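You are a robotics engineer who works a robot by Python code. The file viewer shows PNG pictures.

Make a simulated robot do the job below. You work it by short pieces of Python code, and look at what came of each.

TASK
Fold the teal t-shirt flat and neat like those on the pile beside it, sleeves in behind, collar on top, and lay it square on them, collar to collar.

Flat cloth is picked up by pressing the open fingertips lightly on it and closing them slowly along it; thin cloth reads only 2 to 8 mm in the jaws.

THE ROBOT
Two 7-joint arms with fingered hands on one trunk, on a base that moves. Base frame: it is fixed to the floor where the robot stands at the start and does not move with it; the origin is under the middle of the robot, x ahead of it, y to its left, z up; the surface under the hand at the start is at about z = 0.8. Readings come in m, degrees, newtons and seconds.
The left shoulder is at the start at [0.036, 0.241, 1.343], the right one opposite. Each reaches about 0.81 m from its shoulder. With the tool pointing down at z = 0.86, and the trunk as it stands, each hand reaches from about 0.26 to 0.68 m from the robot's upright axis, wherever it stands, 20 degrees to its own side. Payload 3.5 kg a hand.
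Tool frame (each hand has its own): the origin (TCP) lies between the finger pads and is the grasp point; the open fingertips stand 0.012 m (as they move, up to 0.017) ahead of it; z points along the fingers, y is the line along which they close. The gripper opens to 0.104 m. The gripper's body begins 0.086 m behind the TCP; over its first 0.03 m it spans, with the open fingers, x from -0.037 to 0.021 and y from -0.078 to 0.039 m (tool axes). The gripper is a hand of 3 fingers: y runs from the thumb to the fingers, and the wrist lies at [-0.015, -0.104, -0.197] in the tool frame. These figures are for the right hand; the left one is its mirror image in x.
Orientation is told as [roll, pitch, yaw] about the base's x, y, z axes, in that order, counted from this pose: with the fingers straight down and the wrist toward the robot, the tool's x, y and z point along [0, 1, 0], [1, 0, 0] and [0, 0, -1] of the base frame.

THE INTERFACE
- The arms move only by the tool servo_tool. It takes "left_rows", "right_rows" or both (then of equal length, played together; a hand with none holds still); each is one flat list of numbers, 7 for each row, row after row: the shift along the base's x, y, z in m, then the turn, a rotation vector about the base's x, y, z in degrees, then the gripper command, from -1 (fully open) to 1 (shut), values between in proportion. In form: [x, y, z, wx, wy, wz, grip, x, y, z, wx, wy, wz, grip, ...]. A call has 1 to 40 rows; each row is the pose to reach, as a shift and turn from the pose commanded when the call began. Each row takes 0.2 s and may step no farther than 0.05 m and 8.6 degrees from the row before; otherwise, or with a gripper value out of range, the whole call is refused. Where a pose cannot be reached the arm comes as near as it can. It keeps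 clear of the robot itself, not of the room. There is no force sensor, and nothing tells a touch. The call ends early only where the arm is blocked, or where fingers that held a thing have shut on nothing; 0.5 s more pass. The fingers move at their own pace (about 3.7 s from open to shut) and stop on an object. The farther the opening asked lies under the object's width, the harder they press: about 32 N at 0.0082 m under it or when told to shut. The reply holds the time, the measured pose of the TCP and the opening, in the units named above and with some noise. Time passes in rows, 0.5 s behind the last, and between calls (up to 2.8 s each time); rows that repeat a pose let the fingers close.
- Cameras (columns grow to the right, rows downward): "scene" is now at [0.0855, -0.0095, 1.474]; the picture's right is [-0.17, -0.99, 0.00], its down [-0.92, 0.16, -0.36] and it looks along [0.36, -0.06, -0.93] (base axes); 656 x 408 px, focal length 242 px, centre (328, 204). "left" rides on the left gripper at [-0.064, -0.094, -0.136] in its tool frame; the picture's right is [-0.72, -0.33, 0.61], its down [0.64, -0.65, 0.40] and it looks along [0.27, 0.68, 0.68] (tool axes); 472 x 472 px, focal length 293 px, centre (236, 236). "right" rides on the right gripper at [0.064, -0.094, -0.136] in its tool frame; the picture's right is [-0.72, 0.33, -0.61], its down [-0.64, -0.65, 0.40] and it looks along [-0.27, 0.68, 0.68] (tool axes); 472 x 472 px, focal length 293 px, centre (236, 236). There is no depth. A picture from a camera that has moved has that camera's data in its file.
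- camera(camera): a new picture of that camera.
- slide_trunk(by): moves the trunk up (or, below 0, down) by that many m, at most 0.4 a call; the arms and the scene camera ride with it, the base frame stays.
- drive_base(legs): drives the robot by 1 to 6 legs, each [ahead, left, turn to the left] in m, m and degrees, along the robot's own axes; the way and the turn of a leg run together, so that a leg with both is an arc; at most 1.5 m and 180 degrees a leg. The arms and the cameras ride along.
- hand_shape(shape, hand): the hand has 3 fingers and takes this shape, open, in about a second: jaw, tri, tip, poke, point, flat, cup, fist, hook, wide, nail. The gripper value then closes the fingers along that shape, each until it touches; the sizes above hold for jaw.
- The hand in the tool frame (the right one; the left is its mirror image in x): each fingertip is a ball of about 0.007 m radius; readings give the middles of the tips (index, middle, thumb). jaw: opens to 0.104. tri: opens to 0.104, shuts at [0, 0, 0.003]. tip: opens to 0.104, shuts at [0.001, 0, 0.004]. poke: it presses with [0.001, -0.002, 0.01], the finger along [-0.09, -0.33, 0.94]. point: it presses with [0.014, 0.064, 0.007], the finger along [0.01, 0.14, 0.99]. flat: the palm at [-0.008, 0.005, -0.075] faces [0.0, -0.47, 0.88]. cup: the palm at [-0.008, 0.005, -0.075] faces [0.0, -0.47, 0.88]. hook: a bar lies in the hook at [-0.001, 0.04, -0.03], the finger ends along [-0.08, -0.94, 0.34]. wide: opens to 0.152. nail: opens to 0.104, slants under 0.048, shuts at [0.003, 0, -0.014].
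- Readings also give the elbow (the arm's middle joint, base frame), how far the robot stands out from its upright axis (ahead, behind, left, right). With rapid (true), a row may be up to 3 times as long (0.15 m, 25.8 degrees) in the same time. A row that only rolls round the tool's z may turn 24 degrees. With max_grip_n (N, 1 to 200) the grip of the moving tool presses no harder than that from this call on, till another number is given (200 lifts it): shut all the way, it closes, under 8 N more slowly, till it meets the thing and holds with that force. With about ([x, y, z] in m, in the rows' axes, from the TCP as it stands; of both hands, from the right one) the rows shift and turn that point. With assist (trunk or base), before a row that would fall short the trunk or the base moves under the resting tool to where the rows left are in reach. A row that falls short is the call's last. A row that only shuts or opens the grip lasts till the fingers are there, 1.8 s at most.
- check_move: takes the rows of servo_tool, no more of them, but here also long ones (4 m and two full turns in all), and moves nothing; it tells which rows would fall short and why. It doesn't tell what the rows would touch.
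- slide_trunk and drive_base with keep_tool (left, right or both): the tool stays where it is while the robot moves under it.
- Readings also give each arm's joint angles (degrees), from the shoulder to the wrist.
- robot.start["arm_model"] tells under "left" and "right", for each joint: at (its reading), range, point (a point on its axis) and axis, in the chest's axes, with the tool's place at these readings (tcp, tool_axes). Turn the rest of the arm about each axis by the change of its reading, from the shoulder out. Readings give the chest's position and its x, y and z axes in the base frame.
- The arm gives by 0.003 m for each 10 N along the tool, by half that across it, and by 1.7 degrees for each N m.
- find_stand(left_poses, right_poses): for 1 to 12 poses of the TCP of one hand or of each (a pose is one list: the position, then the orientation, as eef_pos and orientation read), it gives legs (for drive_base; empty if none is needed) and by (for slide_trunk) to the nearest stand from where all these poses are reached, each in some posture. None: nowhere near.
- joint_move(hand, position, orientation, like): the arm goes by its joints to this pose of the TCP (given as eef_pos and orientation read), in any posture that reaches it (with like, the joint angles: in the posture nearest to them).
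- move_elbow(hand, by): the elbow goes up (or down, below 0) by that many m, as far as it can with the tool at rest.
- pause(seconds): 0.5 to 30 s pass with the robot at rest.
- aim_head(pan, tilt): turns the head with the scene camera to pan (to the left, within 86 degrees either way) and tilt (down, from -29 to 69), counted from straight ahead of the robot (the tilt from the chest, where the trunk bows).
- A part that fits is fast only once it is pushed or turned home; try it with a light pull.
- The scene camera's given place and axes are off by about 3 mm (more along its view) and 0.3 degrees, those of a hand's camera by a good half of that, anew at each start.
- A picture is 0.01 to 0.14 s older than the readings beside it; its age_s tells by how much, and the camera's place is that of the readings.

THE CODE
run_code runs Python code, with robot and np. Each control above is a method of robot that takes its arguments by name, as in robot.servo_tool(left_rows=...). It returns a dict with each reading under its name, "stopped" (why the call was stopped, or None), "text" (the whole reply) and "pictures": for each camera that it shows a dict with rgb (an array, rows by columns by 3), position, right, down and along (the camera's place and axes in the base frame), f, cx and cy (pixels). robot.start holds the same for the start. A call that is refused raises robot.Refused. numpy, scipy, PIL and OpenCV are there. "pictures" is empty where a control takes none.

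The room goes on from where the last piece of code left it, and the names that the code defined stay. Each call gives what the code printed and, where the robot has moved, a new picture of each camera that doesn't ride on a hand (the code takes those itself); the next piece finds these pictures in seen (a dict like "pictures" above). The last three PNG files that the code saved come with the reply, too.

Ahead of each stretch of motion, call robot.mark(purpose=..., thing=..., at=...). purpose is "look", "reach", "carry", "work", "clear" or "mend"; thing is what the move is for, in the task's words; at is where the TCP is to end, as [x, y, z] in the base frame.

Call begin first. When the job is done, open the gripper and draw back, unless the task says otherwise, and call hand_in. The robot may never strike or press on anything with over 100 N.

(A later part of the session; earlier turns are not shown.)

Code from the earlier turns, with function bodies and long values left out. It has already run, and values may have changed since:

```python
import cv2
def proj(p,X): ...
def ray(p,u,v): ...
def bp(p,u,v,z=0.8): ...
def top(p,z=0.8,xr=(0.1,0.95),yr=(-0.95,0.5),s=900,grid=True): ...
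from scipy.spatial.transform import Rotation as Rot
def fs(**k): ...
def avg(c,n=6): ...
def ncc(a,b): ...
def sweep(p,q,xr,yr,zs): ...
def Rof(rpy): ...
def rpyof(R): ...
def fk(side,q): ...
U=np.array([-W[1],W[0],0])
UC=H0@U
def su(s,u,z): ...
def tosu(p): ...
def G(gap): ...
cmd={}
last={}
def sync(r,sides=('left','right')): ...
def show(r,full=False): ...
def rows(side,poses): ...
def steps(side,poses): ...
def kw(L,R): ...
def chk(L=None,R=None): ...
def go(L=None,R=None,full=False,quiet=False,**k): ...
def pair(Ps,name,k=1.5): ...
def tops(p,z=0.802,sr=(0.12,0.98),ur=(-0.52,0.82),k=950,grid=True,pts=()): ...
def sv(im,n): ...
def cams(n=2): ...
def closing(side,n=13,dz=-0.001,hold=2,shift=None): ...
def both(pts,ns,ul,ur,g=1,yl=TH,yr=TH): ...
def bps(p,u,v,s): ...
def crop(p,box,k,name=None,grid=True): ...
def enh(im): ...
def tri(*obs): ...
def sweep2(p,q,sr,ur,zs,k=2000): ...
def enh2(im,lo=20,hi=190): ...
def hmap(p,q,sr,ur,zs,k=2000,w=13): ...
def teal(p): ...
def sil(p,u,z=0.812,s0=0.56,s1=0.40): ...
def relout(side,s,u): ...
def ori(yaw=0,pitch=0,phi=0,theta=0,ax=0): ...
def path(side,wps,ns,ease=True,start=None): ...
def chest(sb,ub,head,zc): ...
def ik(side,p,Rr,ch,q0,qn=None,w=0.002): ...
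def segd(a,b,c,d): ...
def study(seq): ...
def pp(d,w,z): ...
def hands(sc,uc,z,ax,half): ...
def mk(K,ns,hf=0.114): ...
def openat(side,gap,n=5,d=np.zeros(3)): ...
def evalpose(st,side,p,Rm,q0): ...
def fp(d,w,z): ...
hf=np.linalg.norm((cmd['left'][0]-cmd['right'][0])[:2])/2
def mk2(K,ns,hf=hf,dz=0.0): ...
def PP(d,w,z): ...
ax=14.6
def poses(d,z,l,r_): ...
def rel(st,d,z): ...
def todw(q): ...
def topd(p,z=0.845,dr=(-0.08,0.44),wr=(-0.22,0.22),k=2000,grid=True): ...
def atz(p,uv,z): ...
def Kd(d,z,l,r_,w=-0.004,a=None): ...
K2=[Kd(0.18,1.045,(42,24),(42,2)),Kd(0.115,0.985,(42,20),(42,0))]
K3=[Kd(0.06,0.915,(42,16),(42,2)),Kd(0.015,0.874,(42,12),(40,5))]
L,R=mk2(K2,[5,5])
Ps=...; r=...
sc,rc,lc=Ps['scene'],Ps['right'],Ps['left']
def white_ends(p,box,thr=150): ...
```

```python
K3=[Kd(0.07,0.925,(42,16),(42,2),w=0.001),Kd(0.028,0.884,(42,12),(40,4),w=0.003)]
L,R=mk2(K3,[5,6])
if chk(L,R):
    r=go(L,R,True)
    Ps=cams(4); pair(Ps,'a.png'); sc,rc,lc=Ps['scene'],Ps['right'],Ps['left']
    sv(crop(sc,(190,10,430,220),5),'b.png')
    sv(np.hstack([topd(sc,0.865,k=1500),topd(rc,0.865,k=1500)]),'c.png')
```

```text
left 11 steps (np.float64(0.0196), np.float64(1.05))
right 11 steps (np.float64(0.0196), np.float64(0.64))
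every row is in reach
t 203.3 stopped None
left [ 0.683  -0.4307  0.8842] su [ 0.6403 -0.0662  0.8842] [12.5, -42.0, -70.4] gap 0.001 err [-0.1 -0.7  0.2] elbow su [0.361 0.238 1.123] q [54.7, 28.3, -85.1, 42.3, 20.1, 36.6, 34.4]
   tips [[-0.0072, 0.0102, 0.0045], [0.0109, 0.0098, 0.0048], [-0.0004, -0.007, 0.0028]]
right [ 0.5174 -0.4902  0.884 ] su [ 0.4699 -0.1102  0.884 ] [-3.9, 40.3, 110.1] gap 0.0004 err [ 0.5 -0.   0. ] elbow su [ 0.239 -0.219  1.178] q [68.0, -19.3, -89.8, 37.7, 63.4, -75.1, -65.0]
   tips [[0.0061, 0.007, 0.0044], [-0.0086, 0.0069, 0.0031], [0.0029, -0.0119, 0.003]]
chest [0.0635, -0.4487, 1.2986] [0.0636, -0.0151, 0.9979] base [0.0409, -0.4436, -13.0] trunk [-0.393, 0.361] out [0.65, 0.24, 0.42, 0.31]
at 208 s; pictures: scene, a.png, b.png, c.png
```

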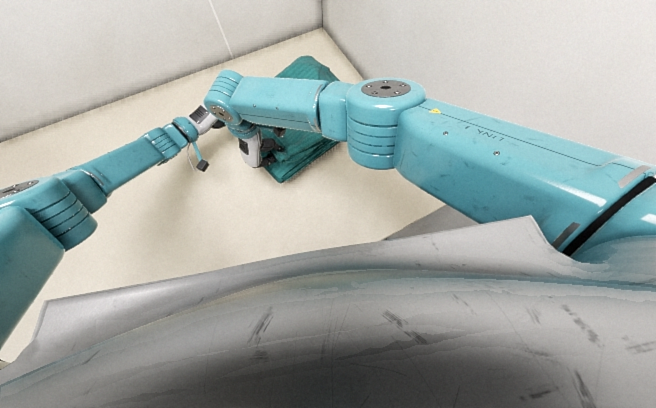

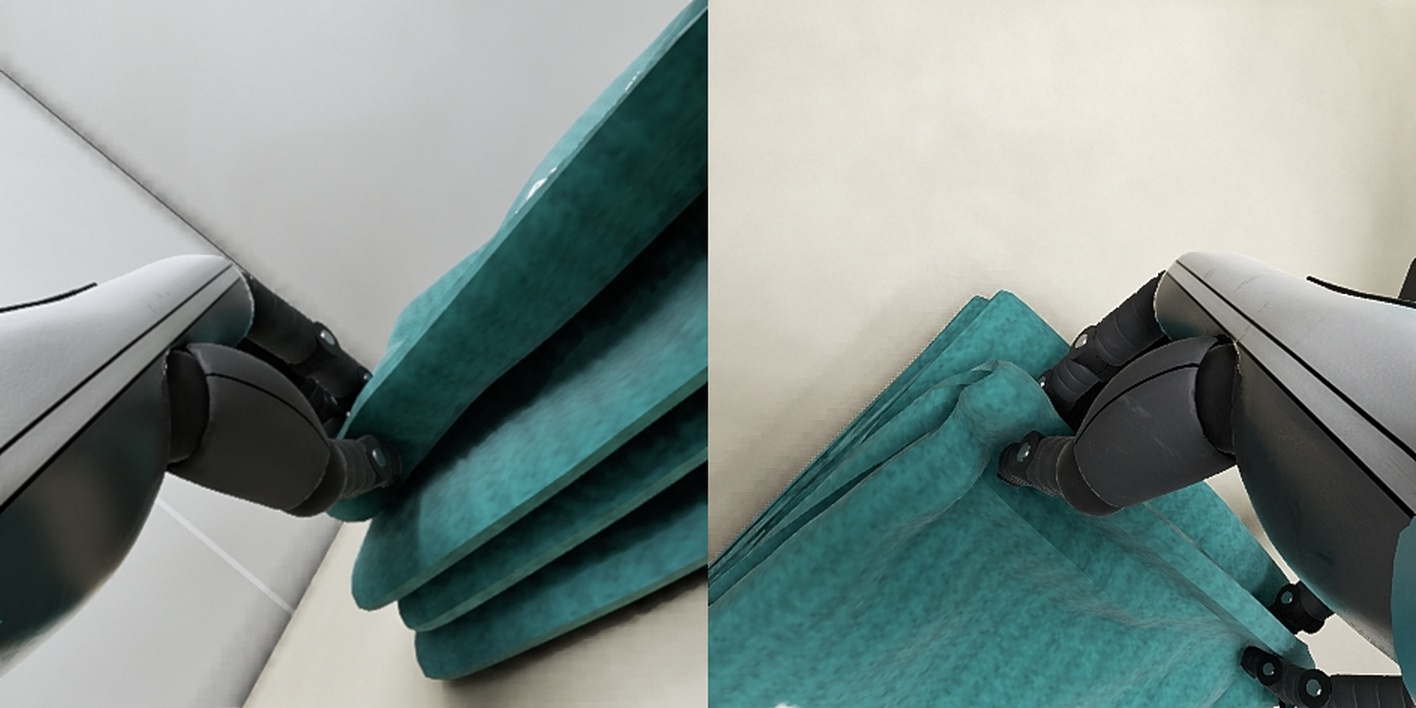

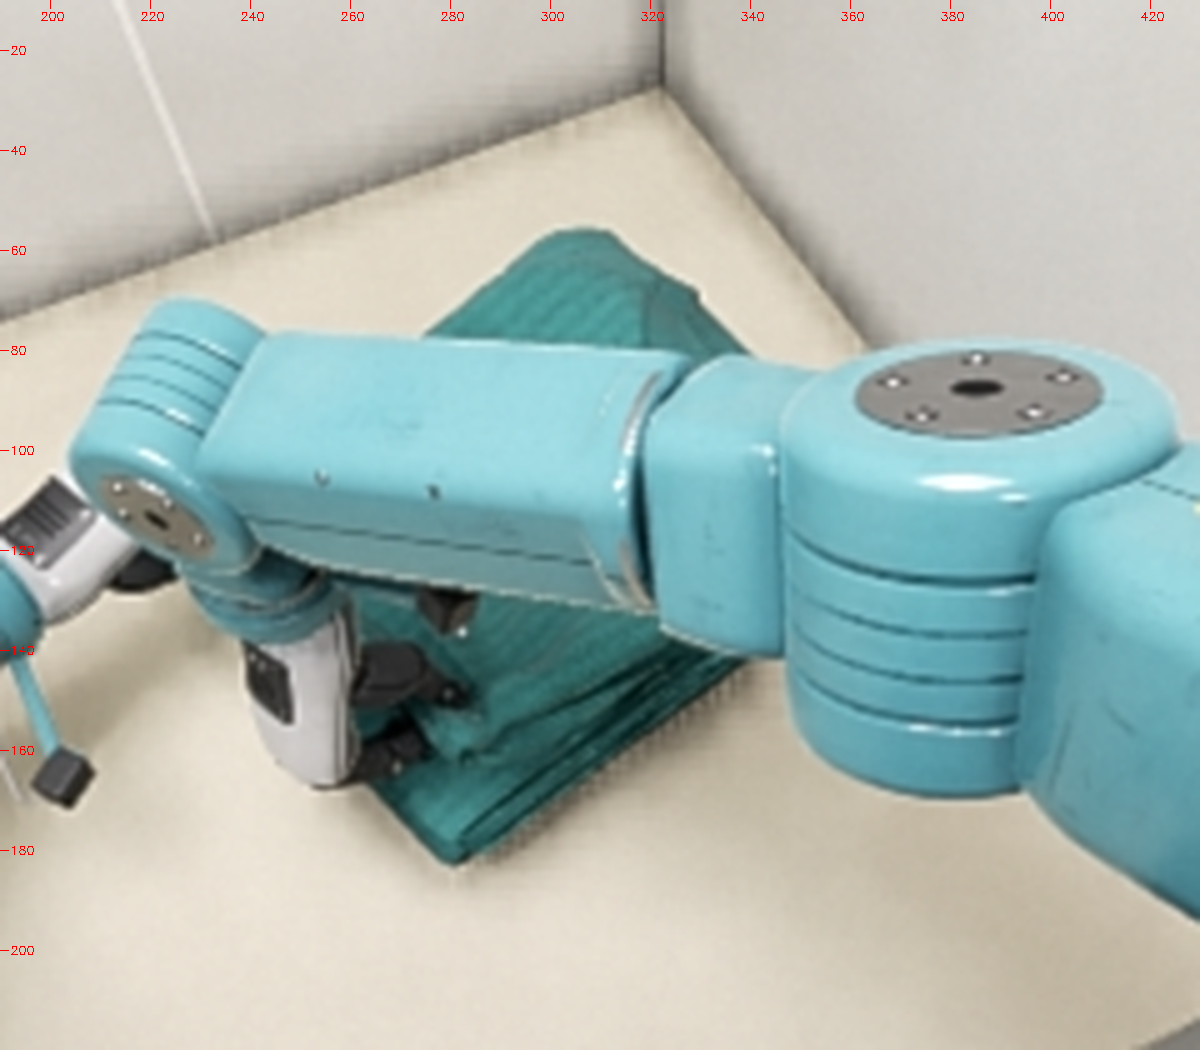

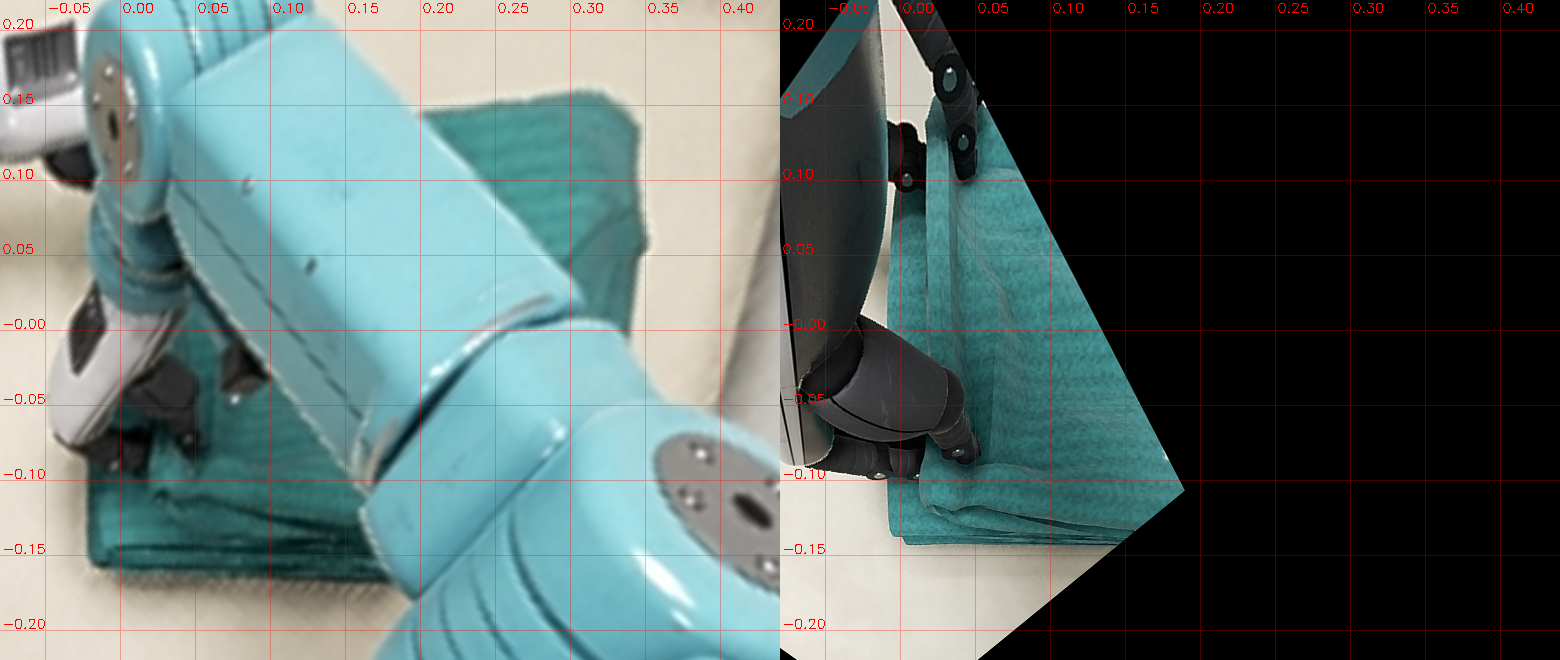

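```python
K4=[Kd(0.008,0.875,(42,10),(37,8),w=0.0)]
L,R=mk2(K4,[5])
L2,R2=mk2(K4+[Kd(-0.025,0.882,(42,10),(28,12),w=0.0)],[5,5]); chk(L2,R2)
if chk(L,R):
    r=go(L,R,True)
    Ps=cams(3); sc,rc,lc=Ps['scene'],Ps['right'],Ps['left']; pair(Ps,'a.png')
    sv(np.hstack([topd(sc,0.87,k=1500),topd(rc,0.87,k=1500)]),'c.png')
```

```text
left 10 steps (np.float64(0.0088), np.float64(0.59))
right 10 steps (np.float64(0.0088), np.float64(2.63))
every row is in reach
left 5 steps (np.float64(0.0066), np.float64(0.59))
right 5 steps (np.float64(0.0066), np.float64(1.48))
every row is in reach
t 213.3 stopped None
left [ 0.6742 -0.4126  0.876 ] su [ 0.6332 -0.0474  0.876 ] [10.4, -42.2, -70.0] gap 0.0005 err [ 0.7 -0.4  1. ] elbow su [0.359 0.244 1.122] q [53.9, 29.5, -86.1, 40.5, 19.5, 40.9, 36.6]
   tips [[-0.0113, 0.0088, 0.0043], [0.0109, 0.0098, 0.0048], [-0.001, -0.0088, 0.0024]]
right [ 0.5074 -0.4734  0.876 ] su [ 0.4615 -0.0925  0.876 ] [-8.0, 37.1, 109.8] gap 0.0002 err [ 0.1 -1.   1. ] elbow su [ 0.237 -0.239  1.167] q [66.3, -15.4, -89.8, 47.1, 61.7, -72.4, -61.8]
   tips [[0.0063, 0.0078, 0.0052], [-0.0086, 0.0069, 0.0031], [0.0029, -0.0119, 0.003]]
chest [0.0633, -0.449, 1.2986] [0.0634, -0.0153, 0.9979] base [0.0409, -0.4436, -13.0] trunk [-0.393, 0.361] out [0.64, 0.24, 0.43, 0.31]
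at 217 s; pictures: scene, a.png, c.png
```

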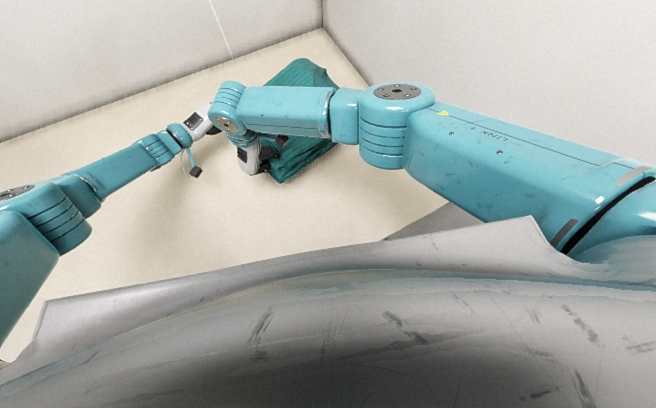

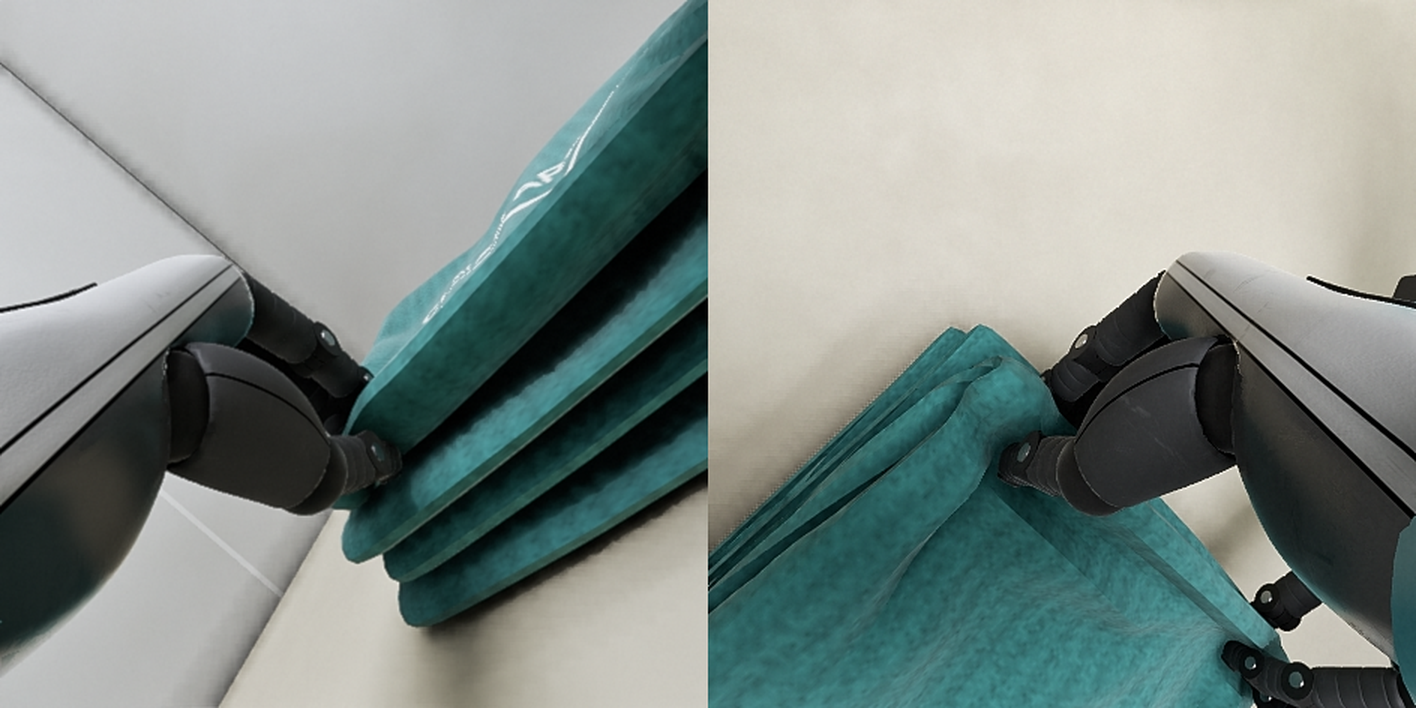

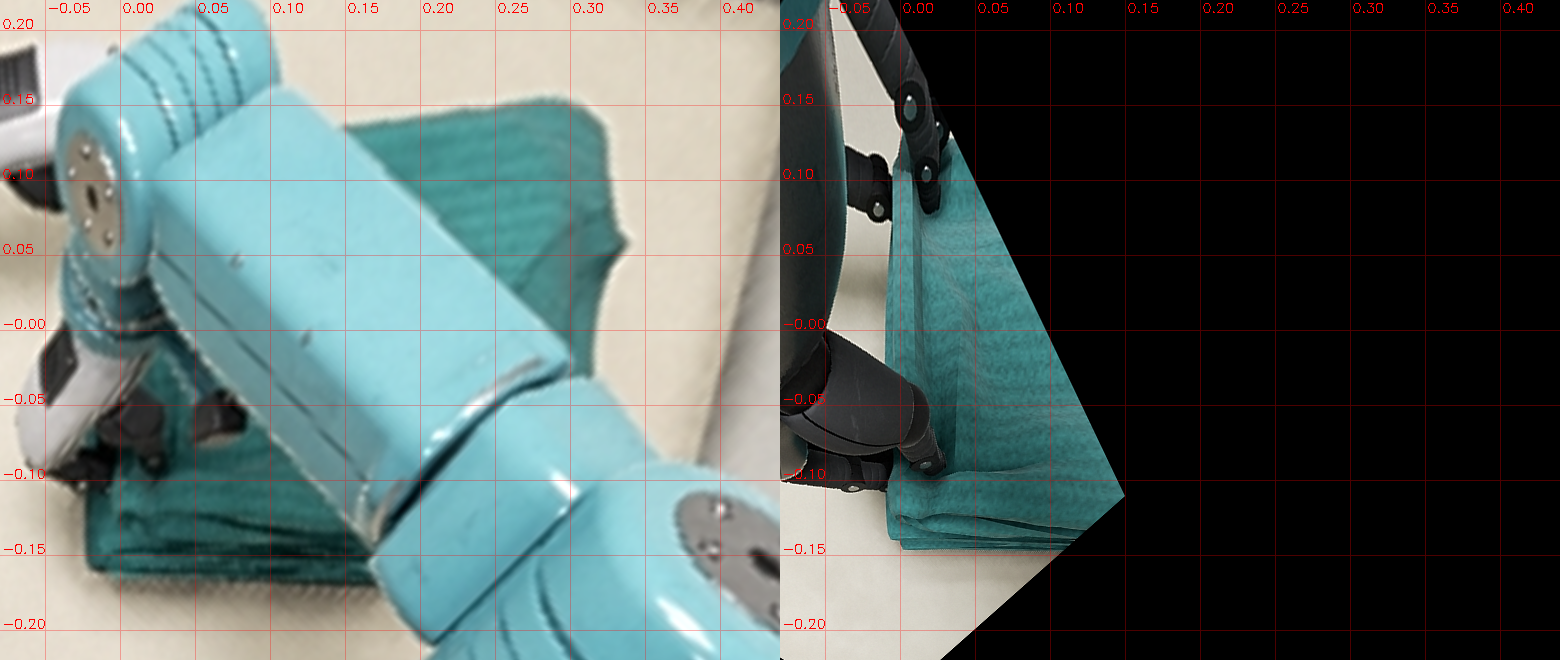

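```python
robot.mark(purpose='clear',thing='teal t-shirt',at=[float(x) for x in pp(-0.03,0,0.885)])
def mk2g(K,ns,gs):
    L=path('left',[(hands(s,u,z,a,hf)[0],ori(-90+a,0,l[0],l[1],a),g) for (s,u,z,a,l,r_),g in zip(K,gs)],ns)
    R=path('right',[(hands(s,u,z,a,hf)[1],ori(90+a,0,r_[0],r_[1],a),g) for (s,u,z,a,l,r_),g in zip(K,gs)],ns)
    return L,R
g=G(0.026)
L,R=mk2g([Kd(0.008,0.877,(42,10),(37,8),w=0.0),Kd(0.006,0.880,(42,10),(37,8),w=0.0),Kd(-0.03,0.884,(42,10),(28,12),w=0.0)],[3,4,6],[g,g,g])
if chk(L,R):
    r=go(L,R,True)
    Ps=cams(3); sc,rc,lc=Ps['scene'],Ps['right'],Ps['left']; pair(Ps,'a.png')
    sv(np.hstack([topd(sc,0.87,k=1500),topd(rc,0.87,k=1500)]),'c.png')
```

```text
left 13 steps (np.float64(0.0086), np.float64(0.0))
right 13 steps (np.float64(0.0086), np.float64(2.37))
every row is in reach
t 221.2 stopped None
left [ 0.6606 -0.3764  0.8844] su [ 0.623  -0.0101  0.8844] [10.3, -42.1, -70.0] gap 0.0245 err [0.  0.1 0.4] elbow su [0.353 0.289 1.131] q [52.4, 38.0, -85.1, 50.8, 19.6, 39.4, 35.6]
   tips [[-0.006, 0.0193, 0.0036], [0.0111, 0.0198, 0.004], [0.0005, -0.0215, 0.0029]]
right [ 0.4945 -0.4372  0.8843] su [ 0.452  -0.0553  0.8843] [-12.1, 28.0, 109.8] gap 0.0257 err [ 0.2 -0.5  0.3] elbow su [ 0.233 -0.258  1.158] q [64.6, -11.5, -86.3, 56.6, 63.0, -68.8, -60.9]
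   tips [[0.0067, 0.0201, 0.0032], [-0.0106, 0.02, 0.0036], [0.0004, -0.0209, 0.0022]]
chest [0.0636, -0.4485, 1.2986] [0.0637, -0.0149, 0.9979] base [0.0409, -0.4436, -13.0] trunk [-0.393, 0.361] out [0.62, 0.24, 0.46, 0.3]
at 221 s; pictures: scene, a.png, c.png
```

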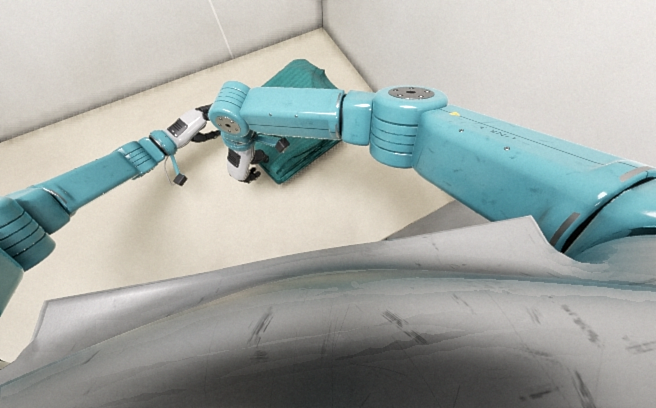

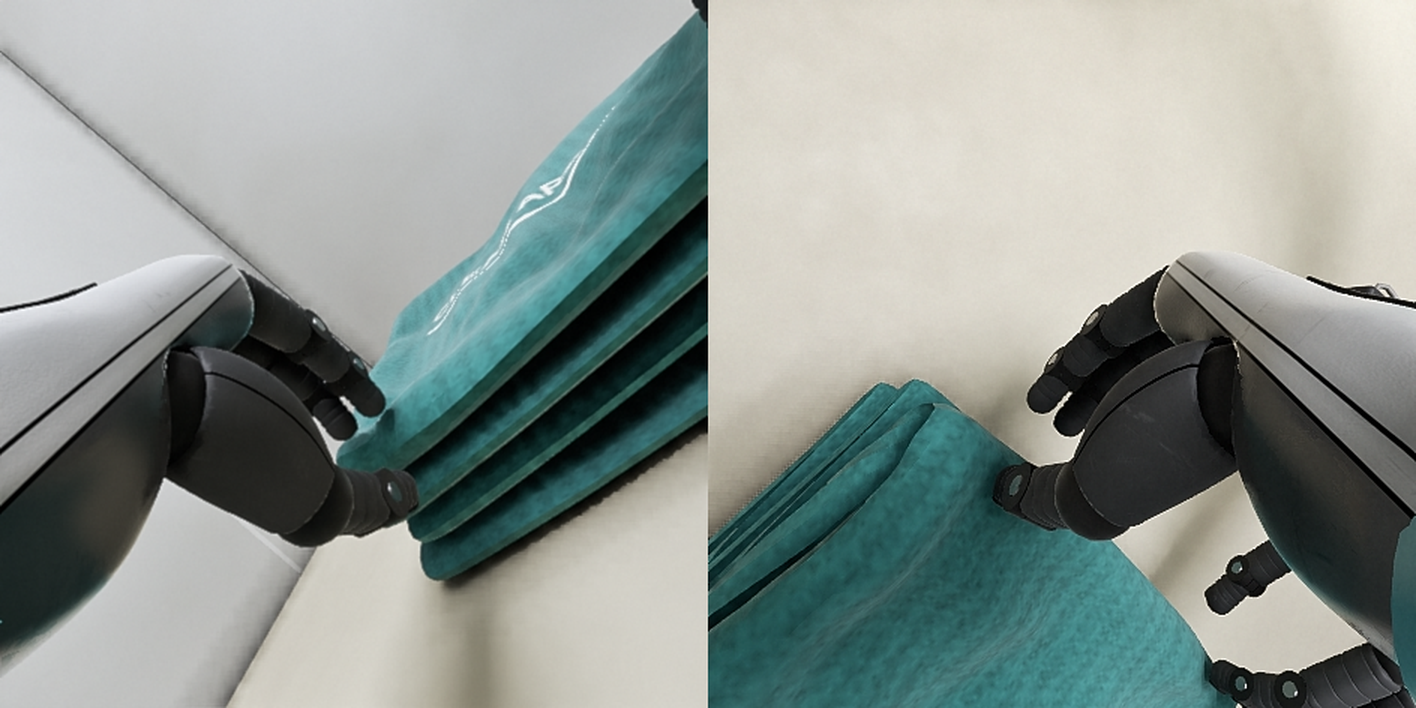

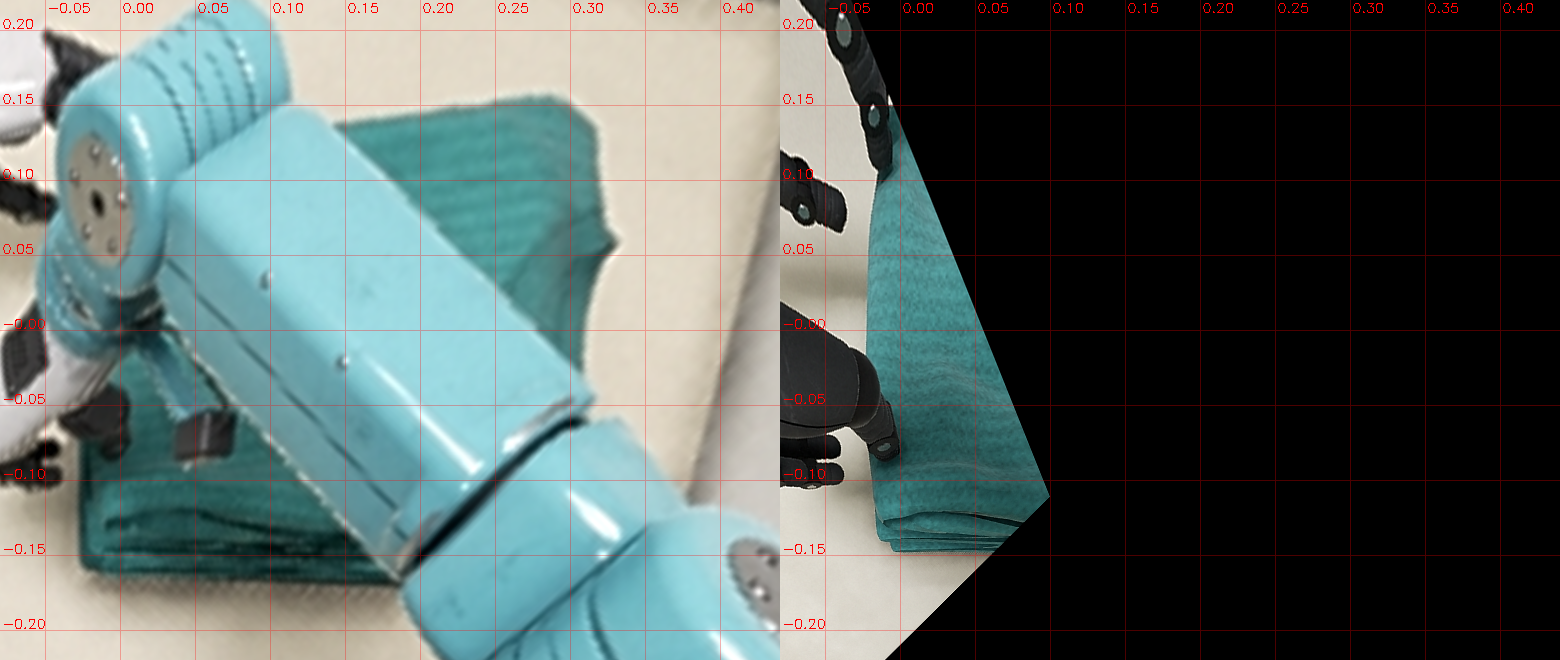

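```python
stn=(-0.0,-0.018,-18.3,1.2986)
corn=np.array([pp(d,w,0.86) for d in (-0.03,0.16,0.35) for w in (-0.155,0,0.155)])
def camview(side,p,Rm):
    m=1 if side=='right' else -1
    c=p+Rm@np.array([0.064*m,-0.094,-0.136]); rt=Rm@np.array([-0.72,0.33*m,-0.61*m]); dn=Rm@np.array([-0.64*m,-0.65,0.40]); al=Rm@np.array([-0.27*m,0.68,0.68])
    v=corn-c; z=v@al; return np.c_[236+293*(v@rt)/z,236+293*(v@dn)/z],z,c
def vis(side,uv,z):
    x=uv[:,0] if side=='right' else 472-uv[:,0]; y=uv[:,1]
    inside=(z>0)&(x>5)&(x<467)&(y>5)&(y<467); hand=(x>185)&(y>160)&(y<370)|((x>340)&(y>160))
    return (inside&~hand).sum()
rng=np.random.default_rng(0)
for side,box in (('right',((0.36,0.55),(-0.25,-0.02),(0.98,1.12))),('left',((0.5,0.7),(0.0,0.2),(0.98,1.12)))):
    res=[]
    for i in range(20000):
        q=[rng.uniform(*b) for b in box]; p=su(*q)
        Rm=Rot.from_rotvec(rng.normal(size=3)*0.55).as_matrix()@cmd[side][1]
        uv,z,c=camview(side,p,Rm)
        if vis(side,uv,z)==9:
            ang=np.degrees(Rot.from_matrix(Rm@cmd[side][1].T).magnitude())
            res.append((ang+np.linalg.norm(p-cmd[side][0])*150,ang,q,Rm,c))
    res.sort(key=lambda x:x[0]); print(side,len(res))
    globals()['res_'+side]=res
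    for k,(cst,ang,q,Rm,c) in enumerate(res[:8]):
        t,_=evalpose(stn,side,su(*q),Rm,np.array(last[side+'_joint angles']))
        print(k,round(ang),np.round(q,2),'toolz',tosu(Rm[:,2]+U*UC).round(2),'cam',todw(tosu(c)).round(2),t)
```

```text
right 0
left 150
0 27 [0.55 0.1  0.98] toolz [ 0.28 -0.71 -0.65] cam [-0.33  0.02  0.99] l e  0 R0.502 q[ 21.  46. -16.  73. -47.  70.  63.] el[0.27 0.37 1.1 ] worst_u 0.11 wr[0.54 0.31 1.05]
1 25 [0.59 0.14 0.98] toolz [ 0.45 -0.56 -0.7 ] cam [-0.35  0.04  1.  ] l e  0 R0.495 q[ 19.  49. -13.  75. -53.  60.  64.] el[0.27 0.38 1.11] worst_u 0.12 wr[0.54 0.33 1.07]
2 24 [0.51 0.15 0.98] toolz [ 0.52 -0.61 -0.6 ] cam [-0.37 -0.05  0.97] l e  0 R0.439 q[ -9.  49.   3.  94. -42.  52.  55.] el[0.18 0.42 1.1 ] worst_u 0.10 wr[0.44 0.35 1.04]
3 24 [0.51 0.15 0.98] toolz [ 0.33 -0.69 -0.64] cam [-0.38 -0.02  0.98] l e  0 R0.470 q[  2.  50.  -2.  84. -43.  67.  61.] el[0.21 0.41 1.1 ] worst_u 0.12 wr[0.48 0.36 1.05]
4 33 [0.59 0.14 0.99] toolz [ 0.25 -0.73 -0.64] cam [-0.36  0.08  0.99] l e  0 R0.550 q[ 36.  45. -21.  50. -48.  87.  54.] el[0.32 0.35 1.12] worst_u 0.19 wr[0.59 0.35 1.06]
5 32 [0.54 0.13 0.99] toolz [ 0.66 -0.49 -0.56] cam [-0.35 -0.04  0.97] l e  0 R0.419 q[ -8.  49.   1.  99. -47.  40.  51.] el[0.18 0.42 1.1 ] worst_u 0.07 wr[0.44 0.32 1.05]
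6 41 [0.62 0.04 1.01] toolz [ 0.34 -0.64 -0.69] cam [-0.26  0.09  1.02] l e  0 R0.532 q[ 45.  40. -29.  59. -59.  73.  58.] el[0.34 0.31 1.13] worst_u 0.10 wr[0.61 0.25 1.11]
7 40 [0.58 0.1  0.98] toolz [ 0.33 -0.74 -0.59] cam [-0.33  0.06  0.97] l e  0 R0.531 q[ 31.  44. -20.  60. -48.  80.  48.] el[0.3  0.35 1.11] worst_u 0.14 wr[0.57 0.32 1.05]
at 221 s; pictures: none, as the robot has not moved
```

```python
side='right'; res=[]
for yaw in range(-40,110,10):
  for pitch in range(-50,31,10):
    for phi in range(-40,51,15):
      Rm=ori(yaw,pitch,phi,0,0)
      for s in (0.33,0.38,0.43):
        for u in (-0.15,-0.08,0.0):
          for z in (1.0,1.06,1.12):
            p=su(s,u,z); uv,zz,c=camview(side,p,Rm); v=vis(side,uv,zz)
            if v>=9:
                ang=np.degrees(Rot.from_matrix(Rm@cmd[side][1].T).magnitude())
                res.append((ang+np.linalg.norm(p-cmd[side][0])*150,ang,(s,u,z),Rm,c,(yaw,pitch,phi),v))
res.sort(key=lambda x:x[0]); print(len(res))
for k,(cst,ang,q,Rm,c,o,v) in enumerate(res[:60:4]):
    t,_=evalpose(stn,side,su(*q),Rm,np.array([30,10,-20,90,10,-50,-20.]))
    print(k*4,round(ang),q,o,'cam',todw(tosu(c)).round(2),t)
```

```text
58
0 97 (0.38, -0.08, 1.0) (0, -20, 50) cam [-0.17 -0.27  1.01] r e  0 R0.422 q[  5. -17. -63.  99. -70. -81.   5.] el[ 0.02 -0.16  1.02] worst_u -0.25 wr[0.21 0.02 1.11]
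4 95 (0.33, -0.15, 1.0) (0, -40, 50) cam [-0.08 -0.37  0.98] r e  0 R0.324 q[-17.   3. -52. 124. -73. -45.   4.] el[-0.12 -0.23  1.01] worst_u -0.38 wr[ 0.12 -0.1   1.07]
8 97 (0.33, 0.0, 1.06) (0, -20, 50) cam [-0.26 -0.29  1.07] r e  5 R0.426 q[  28.  -23.  -88.   98.  -53. -115.   13.] el[ 0.12 -0.16  1.05] worst_u -0.18 wr[0.16 0.1  1.16]
12 107 (0.33, 0.0, 1.0) (-10, -20, 50) cam [-0.27 -0.28  1.  ] r e  3 R0.475 q[  20.  -23.  -90.   82.  -63. -109.   28.] el[ 0.09 -0.15  1.04] worst_u -0.16 wr[0.16 0.12 1.09]
16 117 (0.38, 0.0, 1.0) (-20, -20, 50) cam [-0.26 -0.21  0.98] r e 18 R0.495 q[  28.  -23.  -90.   75.  -60. -108.   40.] el[ 0.12 -0.16  1.05] worst_u -0.17 wr[0.2  0.11 1.06]
20 115 (0.33, 0.0, 1.0) (-20, -30, 50) cam [-0.27 -0.28  0.96] r e  0 R0.497 q[  5. -23. -81.  74. -93. -93.  37.] el[ 0.02 -0.13  1.03] worst_u -0.15 wr[0.15 0.12 1.04]
24 117 (0.33, 0.0, 1.0) (-20, -20, 50) cam [-0.28 -0.26  0.98] r e 11 R0.487 q[  18.  -23.  -90.   78.  -71. -109.   36.] el[ 0.08 -0.14  1.04] worst_u -0.16 wr[0.16 0.12 1.06]
28 119 (0.33, 0.0, 1.0) (-20, -10, 50) cam [-0.28 -0.24  1.  ] r e 23 R0.477 q[  21.  -23.  -88.   82.  -63. -115.   35.] el[ 0.09 -0.15  1.04] worst_u -0.16 wr[0.17 0.12 1.09]
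32 121 (0.43, 0.0, 1.06) (-20, -10, 35) cam [-0.26 -0.14  1.1 ] r e 24 R0.472 q[  53.  -23.  -83.   83.  -21. -115.   53.] el[ 0.21 -0.19  1.12] worst_u -0.20 wr[0.28 0.08 1.18]
36 129 (0.38, 0.0, 1.0) (-30, -10, 50) cam [-0.28 -0.17  0.99] r e 37 R0.493 q[  31.  -23.  -89.   76.  -56. -115.   47.] el[ 0.13 -0.16  1.06] worst_u -0.17 wr[0.21 0.1  1.07]
40 126 (0.33, 0.0, 1.0) (-30, -20, 50) cam [-0.28 -0.24  0.97] r e 20 R0.497 q[  17.  -23.  -90.   74.  -77. -111.   43.] el[ 0.07 -0.14  1.04] worst_u -0.15 wr[0.16 0.12 1.04]
44 129 (0.33, 0.0, 1.0) (-30, -10, 50) cam [-0.29 -0.22  0.99] r e 30 R0.485 q[  19.  -23.  -88.   79.  -71. -115.   42.] el[ 0.08 -0.15  1.04] worst_u -0.16 wr[0.17 0.12 1.07]
48 125 (0.33, 0.0, 1.06) (-20, -40, 20) cam [-0.26 -0.29  1.06] r e  0 R0.419 q[-10. -21. -74. 100. -97. -74.  44.] el[-0.04 -0.12  1.03] worst_u -0.19 wr[0.13 0.08 1.12]
52 134 (0.43, 0.0, 1.06) (-30, 10, 50) cam [-0.26 -0.08  1.09] r e 59 R0.481 q[  45.  -23.  -77.   80.  -33. -115.   47.] el[ 0.18 -0.18  1.1 ] worst_u -0.21 wr[0.29 0.07 1.17]
56 133 (0.38, 0.0, 1.12) (-30, 0, 35) cam [-0.27 -0.15  1.17] r e 54 R0.417 q[  32.  -23.  -74.  100.  -53. -115.   35.] el[ 0.14 -0.17  1.06] worst_u -0.22 wr[0.22 0.06 1.21]
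at 221 s; pictures: none, as the robot has not moved
```

```python
robot.mark(purpose='clear',thing='teal t-shirt',at=[float(x) for x in su(0.34,-0.13,0.99)])
_,_,qL,RL,_=res_left[1]
g0=cmd['left'][2]
L=path('left',[(su(0.612,0.03,0.925),cmd['left'][1],G(0.04)),(su(0.57,0.15,1.0),RL,-1)],[4,14])
R=path('right',[(su(0.435,-0.05,0.94),ori(95,-3,25,10,ax),G(0.04)),(su(0.34,-0.13,0.99),ori(5,-28,38),-1)],[4,14])
if chk(L,R):
    r=go(L,R,True)
    Ps=cams(6); sc,rc,lc=Ps['scene'],Ps['right'],Ps['left']; pair(Ps,'a.png')
    sv(crop(sc,(200,35,400,200),6),'b.png')
    sv(np.hstack([topd(p,0.865,k=1200) for p in (sc,rc,lc)]),'c.png')
```

```text
left 18 steps (np.float64(0.0193), np.float64(2.61))
right 18 steps (np.float64(0.0197), np.float64(8.48))
right hand would fall short: row 14, 15, 16, 17, 18 (row 14: the arm would meet the robot's body; short by 0.011 m and 7.0 degrees; the last pose is in reach with the trunk moved by 0.1 m; with assist the robot looks for a place from which the rows are in reach)
at 221 s; pictures: scene
```

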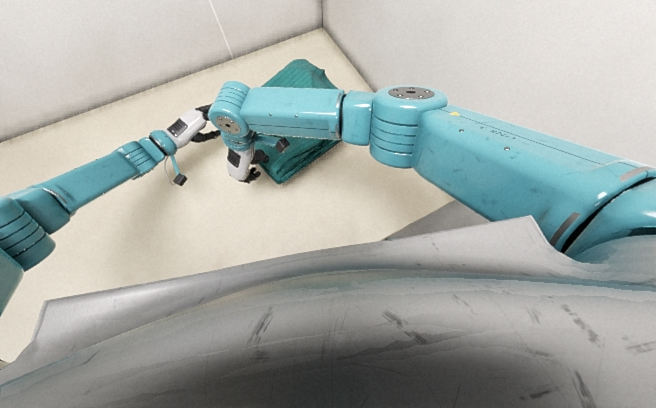

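```python
for q,o in [((0.35,-0.20,0.97),(15,-20,20)),((0.36,-0.17,0.97),(20,-15,25)),((0.38,-0.14,0.99),(15,-15,30)),((0.34,-0.22,0.95),(15,-25,15))]:
    Rm=ori(*o); p=su(*q)
    R=path('right',[(su(0.435,-0.05,0.94),ori(95,-3,25,10,ax),G(0.04)),(p,Rm,-1)],[4,14])
    uv,zz,c=camview('right',p,Rm)
    print(q,o,'vis',vis('right',uv,zz),evalpose(stn,'right',p,Rm,np.array([30,10,-20,90,10,-50,-20.]))[0]); chk(L,R)
```

```text
(0.35, -0.2, 0.97) (15, -20, 20) vis 5 r e  0 R0.287 q[  1.   9. -36. 133. -11. -73.  -7.] el[-0.04 -0.29  1.  ] worst_u -0.47 wr[ 0.19 -0.2   1.13]
left 18 steps (np.float64(0.0193), np.float64(2.61))
right 18 steps (np.float64(0.0198), np.float64(7.89))
every row is in reach
(0.36, -0.17, 0.97) (20, -15, 25) vis 4 r e  0 R0.312 q[  9.   4. -43. 127. -15. -85.  -8.] el[ 0.01 -0.28  1.  ] worst_u -0.44 wr[ 0.22 -0.16  1.15]
left 18 steps (np.float64(0.0193), np.float64(2.61))
right 18 steps (np.float64(0.0198), np.float64(7.26))
every row is in reach
(0.38, -0.14, 0.99) (15, -15, 30) vis 5 r e  0 R0.340 q[ 14.  -4. -51. 120. -27. -89.  -4.] el[ 0.05 -0.24  1.01] worst_u -0.38 wr[ 0.24 -0.1   1.16]
left 18 steps (np.float64(0.0193), np.float64(2.61))
right 18 steps (np.float64(0.0197), np.float64(7.68))
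every row is in reach
(0.34, -0.22, 0.95) (15, -25, 15) vis 4 r e  0 R0.287 q[ -8.  13. -27. 132.  -1. -57.  -9.] el[-0.08 -0.3   1.  ] worst_u -0.50 wr[ 0.17 -0.24  1.1 ]
left 18 steps (np.float64(0.0193), np.float64(2.61))
right 18 steps (np.float64(0.0204), np.float64(8.12))
every row is in reach
at 221 s; pictures: scene
```

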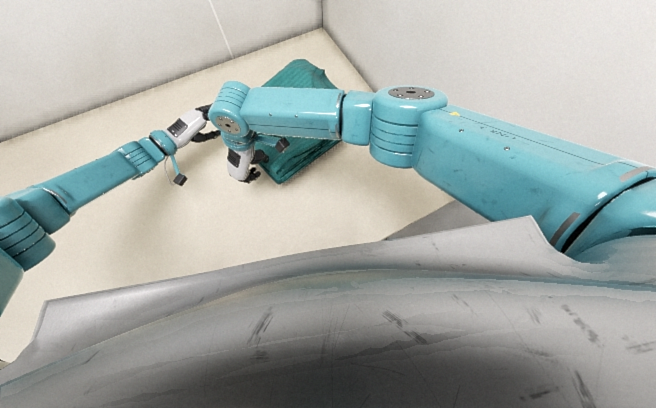

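```python
p=su(0.37,-0.13,1.0); Rm=ori(15,-17,30)
print(evalpose(stn,'right',p,Rm,np.array([30,10,-20,90,10,-50,-20.]))[0])
robot.mark(purpose='clear',thing='teal t-shirt',at=[float(x) for x in p])
R=path('right',[(su(0.435,-0.05,0.94),ori(95,-3,25,10,ax),G(0.04)),(p,Rm,-1)],[4,14])
if chk(L,R):
    r=go(L,R,True)
    Ps=cams(6); sc,rc,lc=Ps['scene'],Ps['right'],Ps['left']; pair(Ps,'a.png')
    sv(crop(sc,(200,35,400,200),6),'b.png')
    sv(np.hstack([topd(p,0.865,k=1200) for p in (sc,rc,lc)]),'c.png')
```

```text
r e  0 R0.329 q[ 12.  -4. -53. 123. -29. -89.  -5.] el[ 0.04 -0.24  1.  ] worst_u -0.38 wr[ 0.22 -0.1   1.16]
left 18 steps (np.float64(0.0193), np.float64(2.61))
right 18 steps (np.float64(0.0197), np.float64(7.66))
every row is in reach
t 225.1 stopped None
left [ 0.5934 -0.2221  1.0002] su [0.5703 0.1498 1.0002] [33.8, -32.5, -97.3] gap 0.0972 err [ 0.4 -0.2  0.2] elbow su [0.293 0.434 1.236] q [58.3, 74.2, -86.0, 82.4, 5.0, 46.6, 30.9]
   tips [[-0.0058, 0.0574, 0.0033], [0.0111, 0.0586, 0.0045], [-0.0006, -0.0595, 0.0015]]
right [ 0.4199 -0.5189  1.0005] su [ 0.3702 -0.1297  1.0005] [-29.2, -7.3, 26.7] gap 0.1 err [0.1 0.3 0.5] elbow su [ 0.175 -0.369  1.11 ] q [54.7, 12.0, -86.2, 121.9, 0.6, -101.7, 42.2]
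   tips [[0.0062, 0.0578, 0.0022], [-0.0109, 0.0594, 0.0037], [-0.0006, -0.0587, 0.0018]]
chest [0.0634, -0.4486, 1.2991] [0.0633, -0.0149, 0.9979] base [0.0409, -0.4436, -13.0] trunk [-0.393, 0.361] out [0.52, 0.24, 0.58, 0.34]
at 232 s; pictures: scene, a.png, b.png, c.png
```

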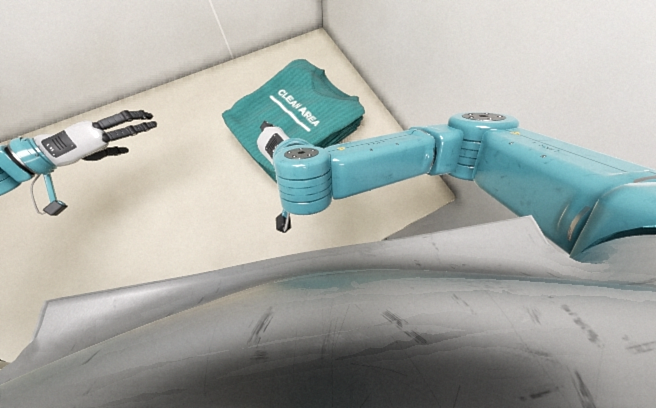

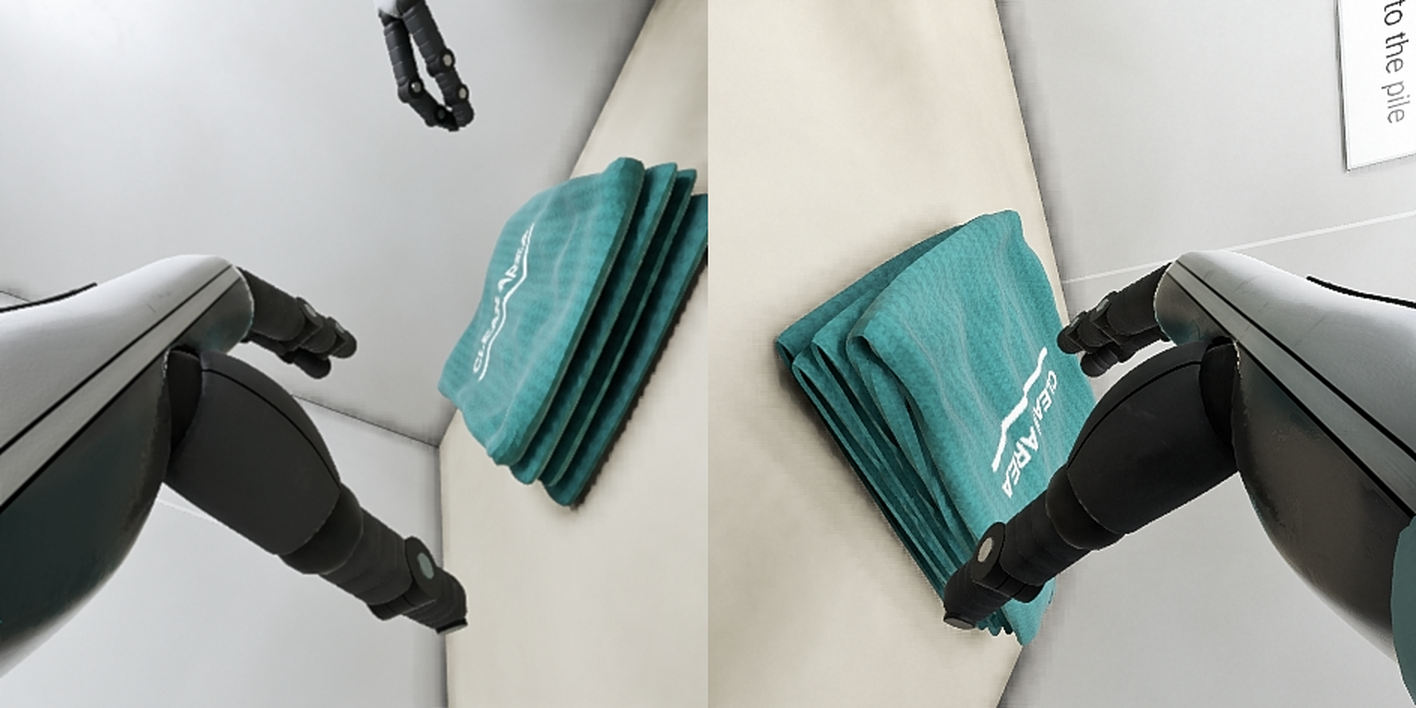

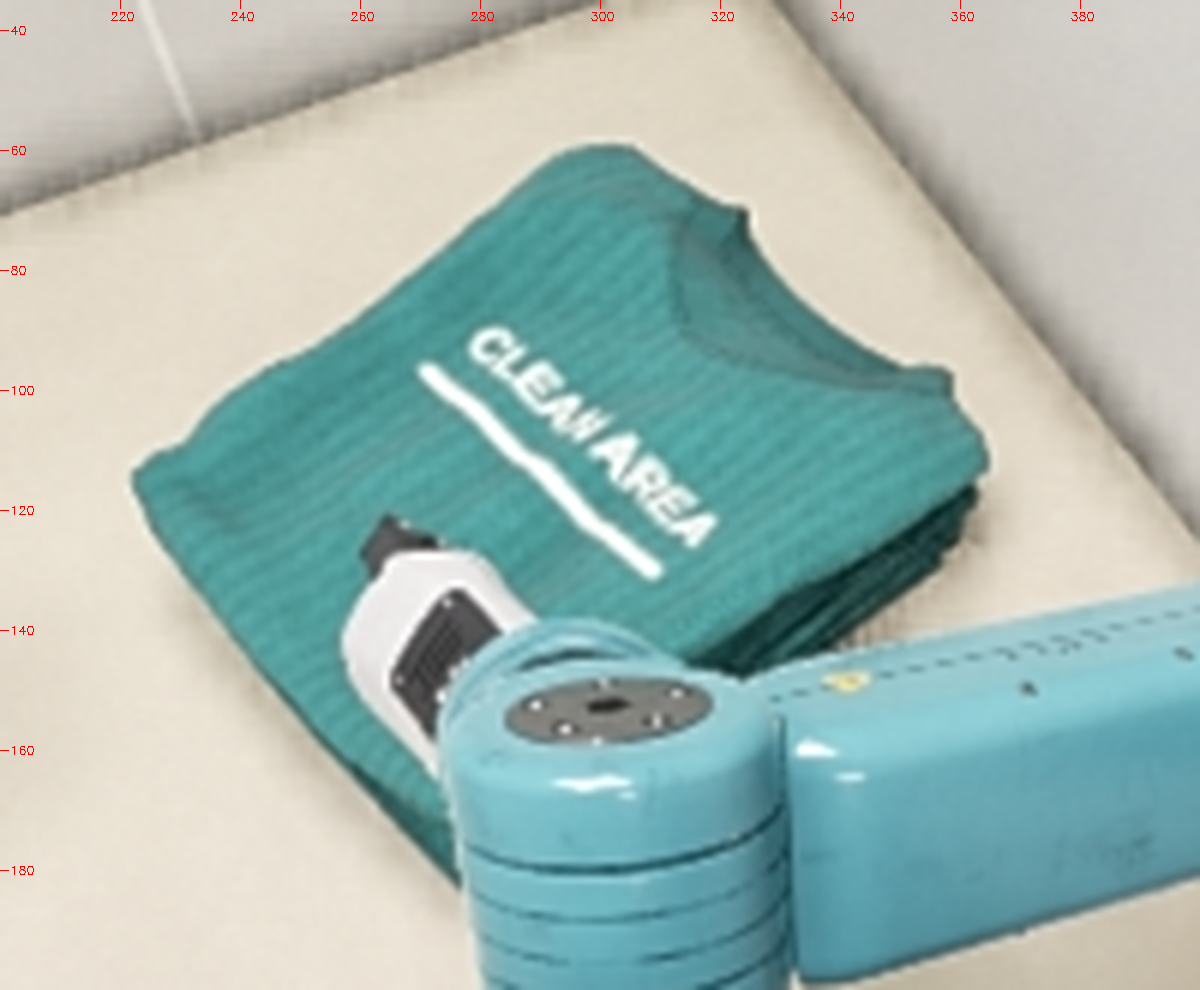

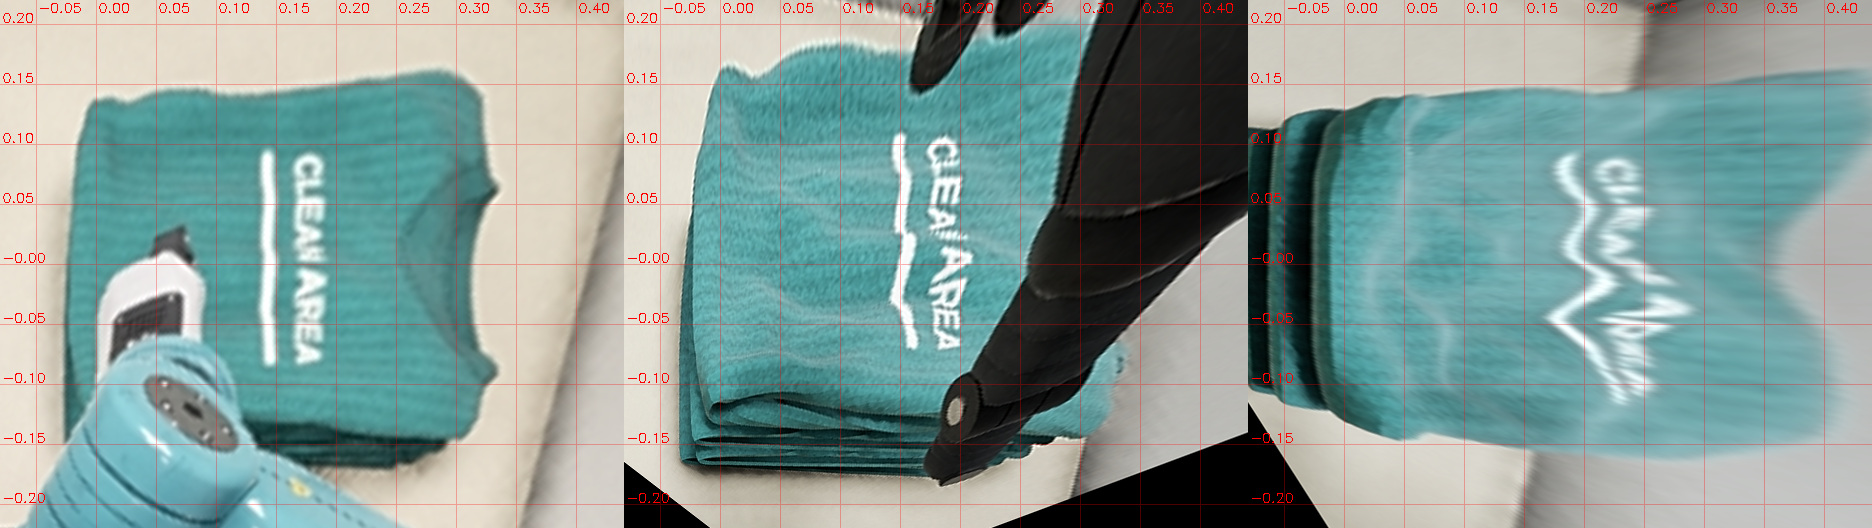

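```python
Ps=cams(10); sc,rc,lc=Ps['scene'],Ps['right'],Ps['left']
sv(crop(rc,(30,125,280,445),4),'a.png')
sv(crop(lc,(280,90,472,350),5),'b.png')
def bar_pts(p,box,thr):
    im=p['rgb'][box[1]:box[3],box[0]:box[2]].astype(int); m=((im.min(-1)>thr)).astype(np.uint8)
    return m
for nm,a,b in [('bar far',(270.5,96.5),(223.5,232)),('bar near',(310,130.5),(190,313)),('far-bottom corner',(222.5,115),(202,140.5)),('near-collar corner',(364,113),(212,429))]:
    X,e=tri((sc,a),(rc,b)); print(nm,todw(X),e)
print(todw(tosu(lc['position'])),todw(tosu(rc['position'])))
```

```text
bar far [0.1367 0.0859 0.8727] 0.0017
bar near [ 0.1363 -0.0942  0.8851] 0.0016
far-bottom corner [-0.0089  0.1182  0.8787] 0.002
near-collar corner [ 0.3001 -0.1445  0.8693] 0.0012
[-0.3651  0.0191  1.0143] [-0.0877 -0.3052  1.0745]
at 245 s; pictures: a.png, b.png
```

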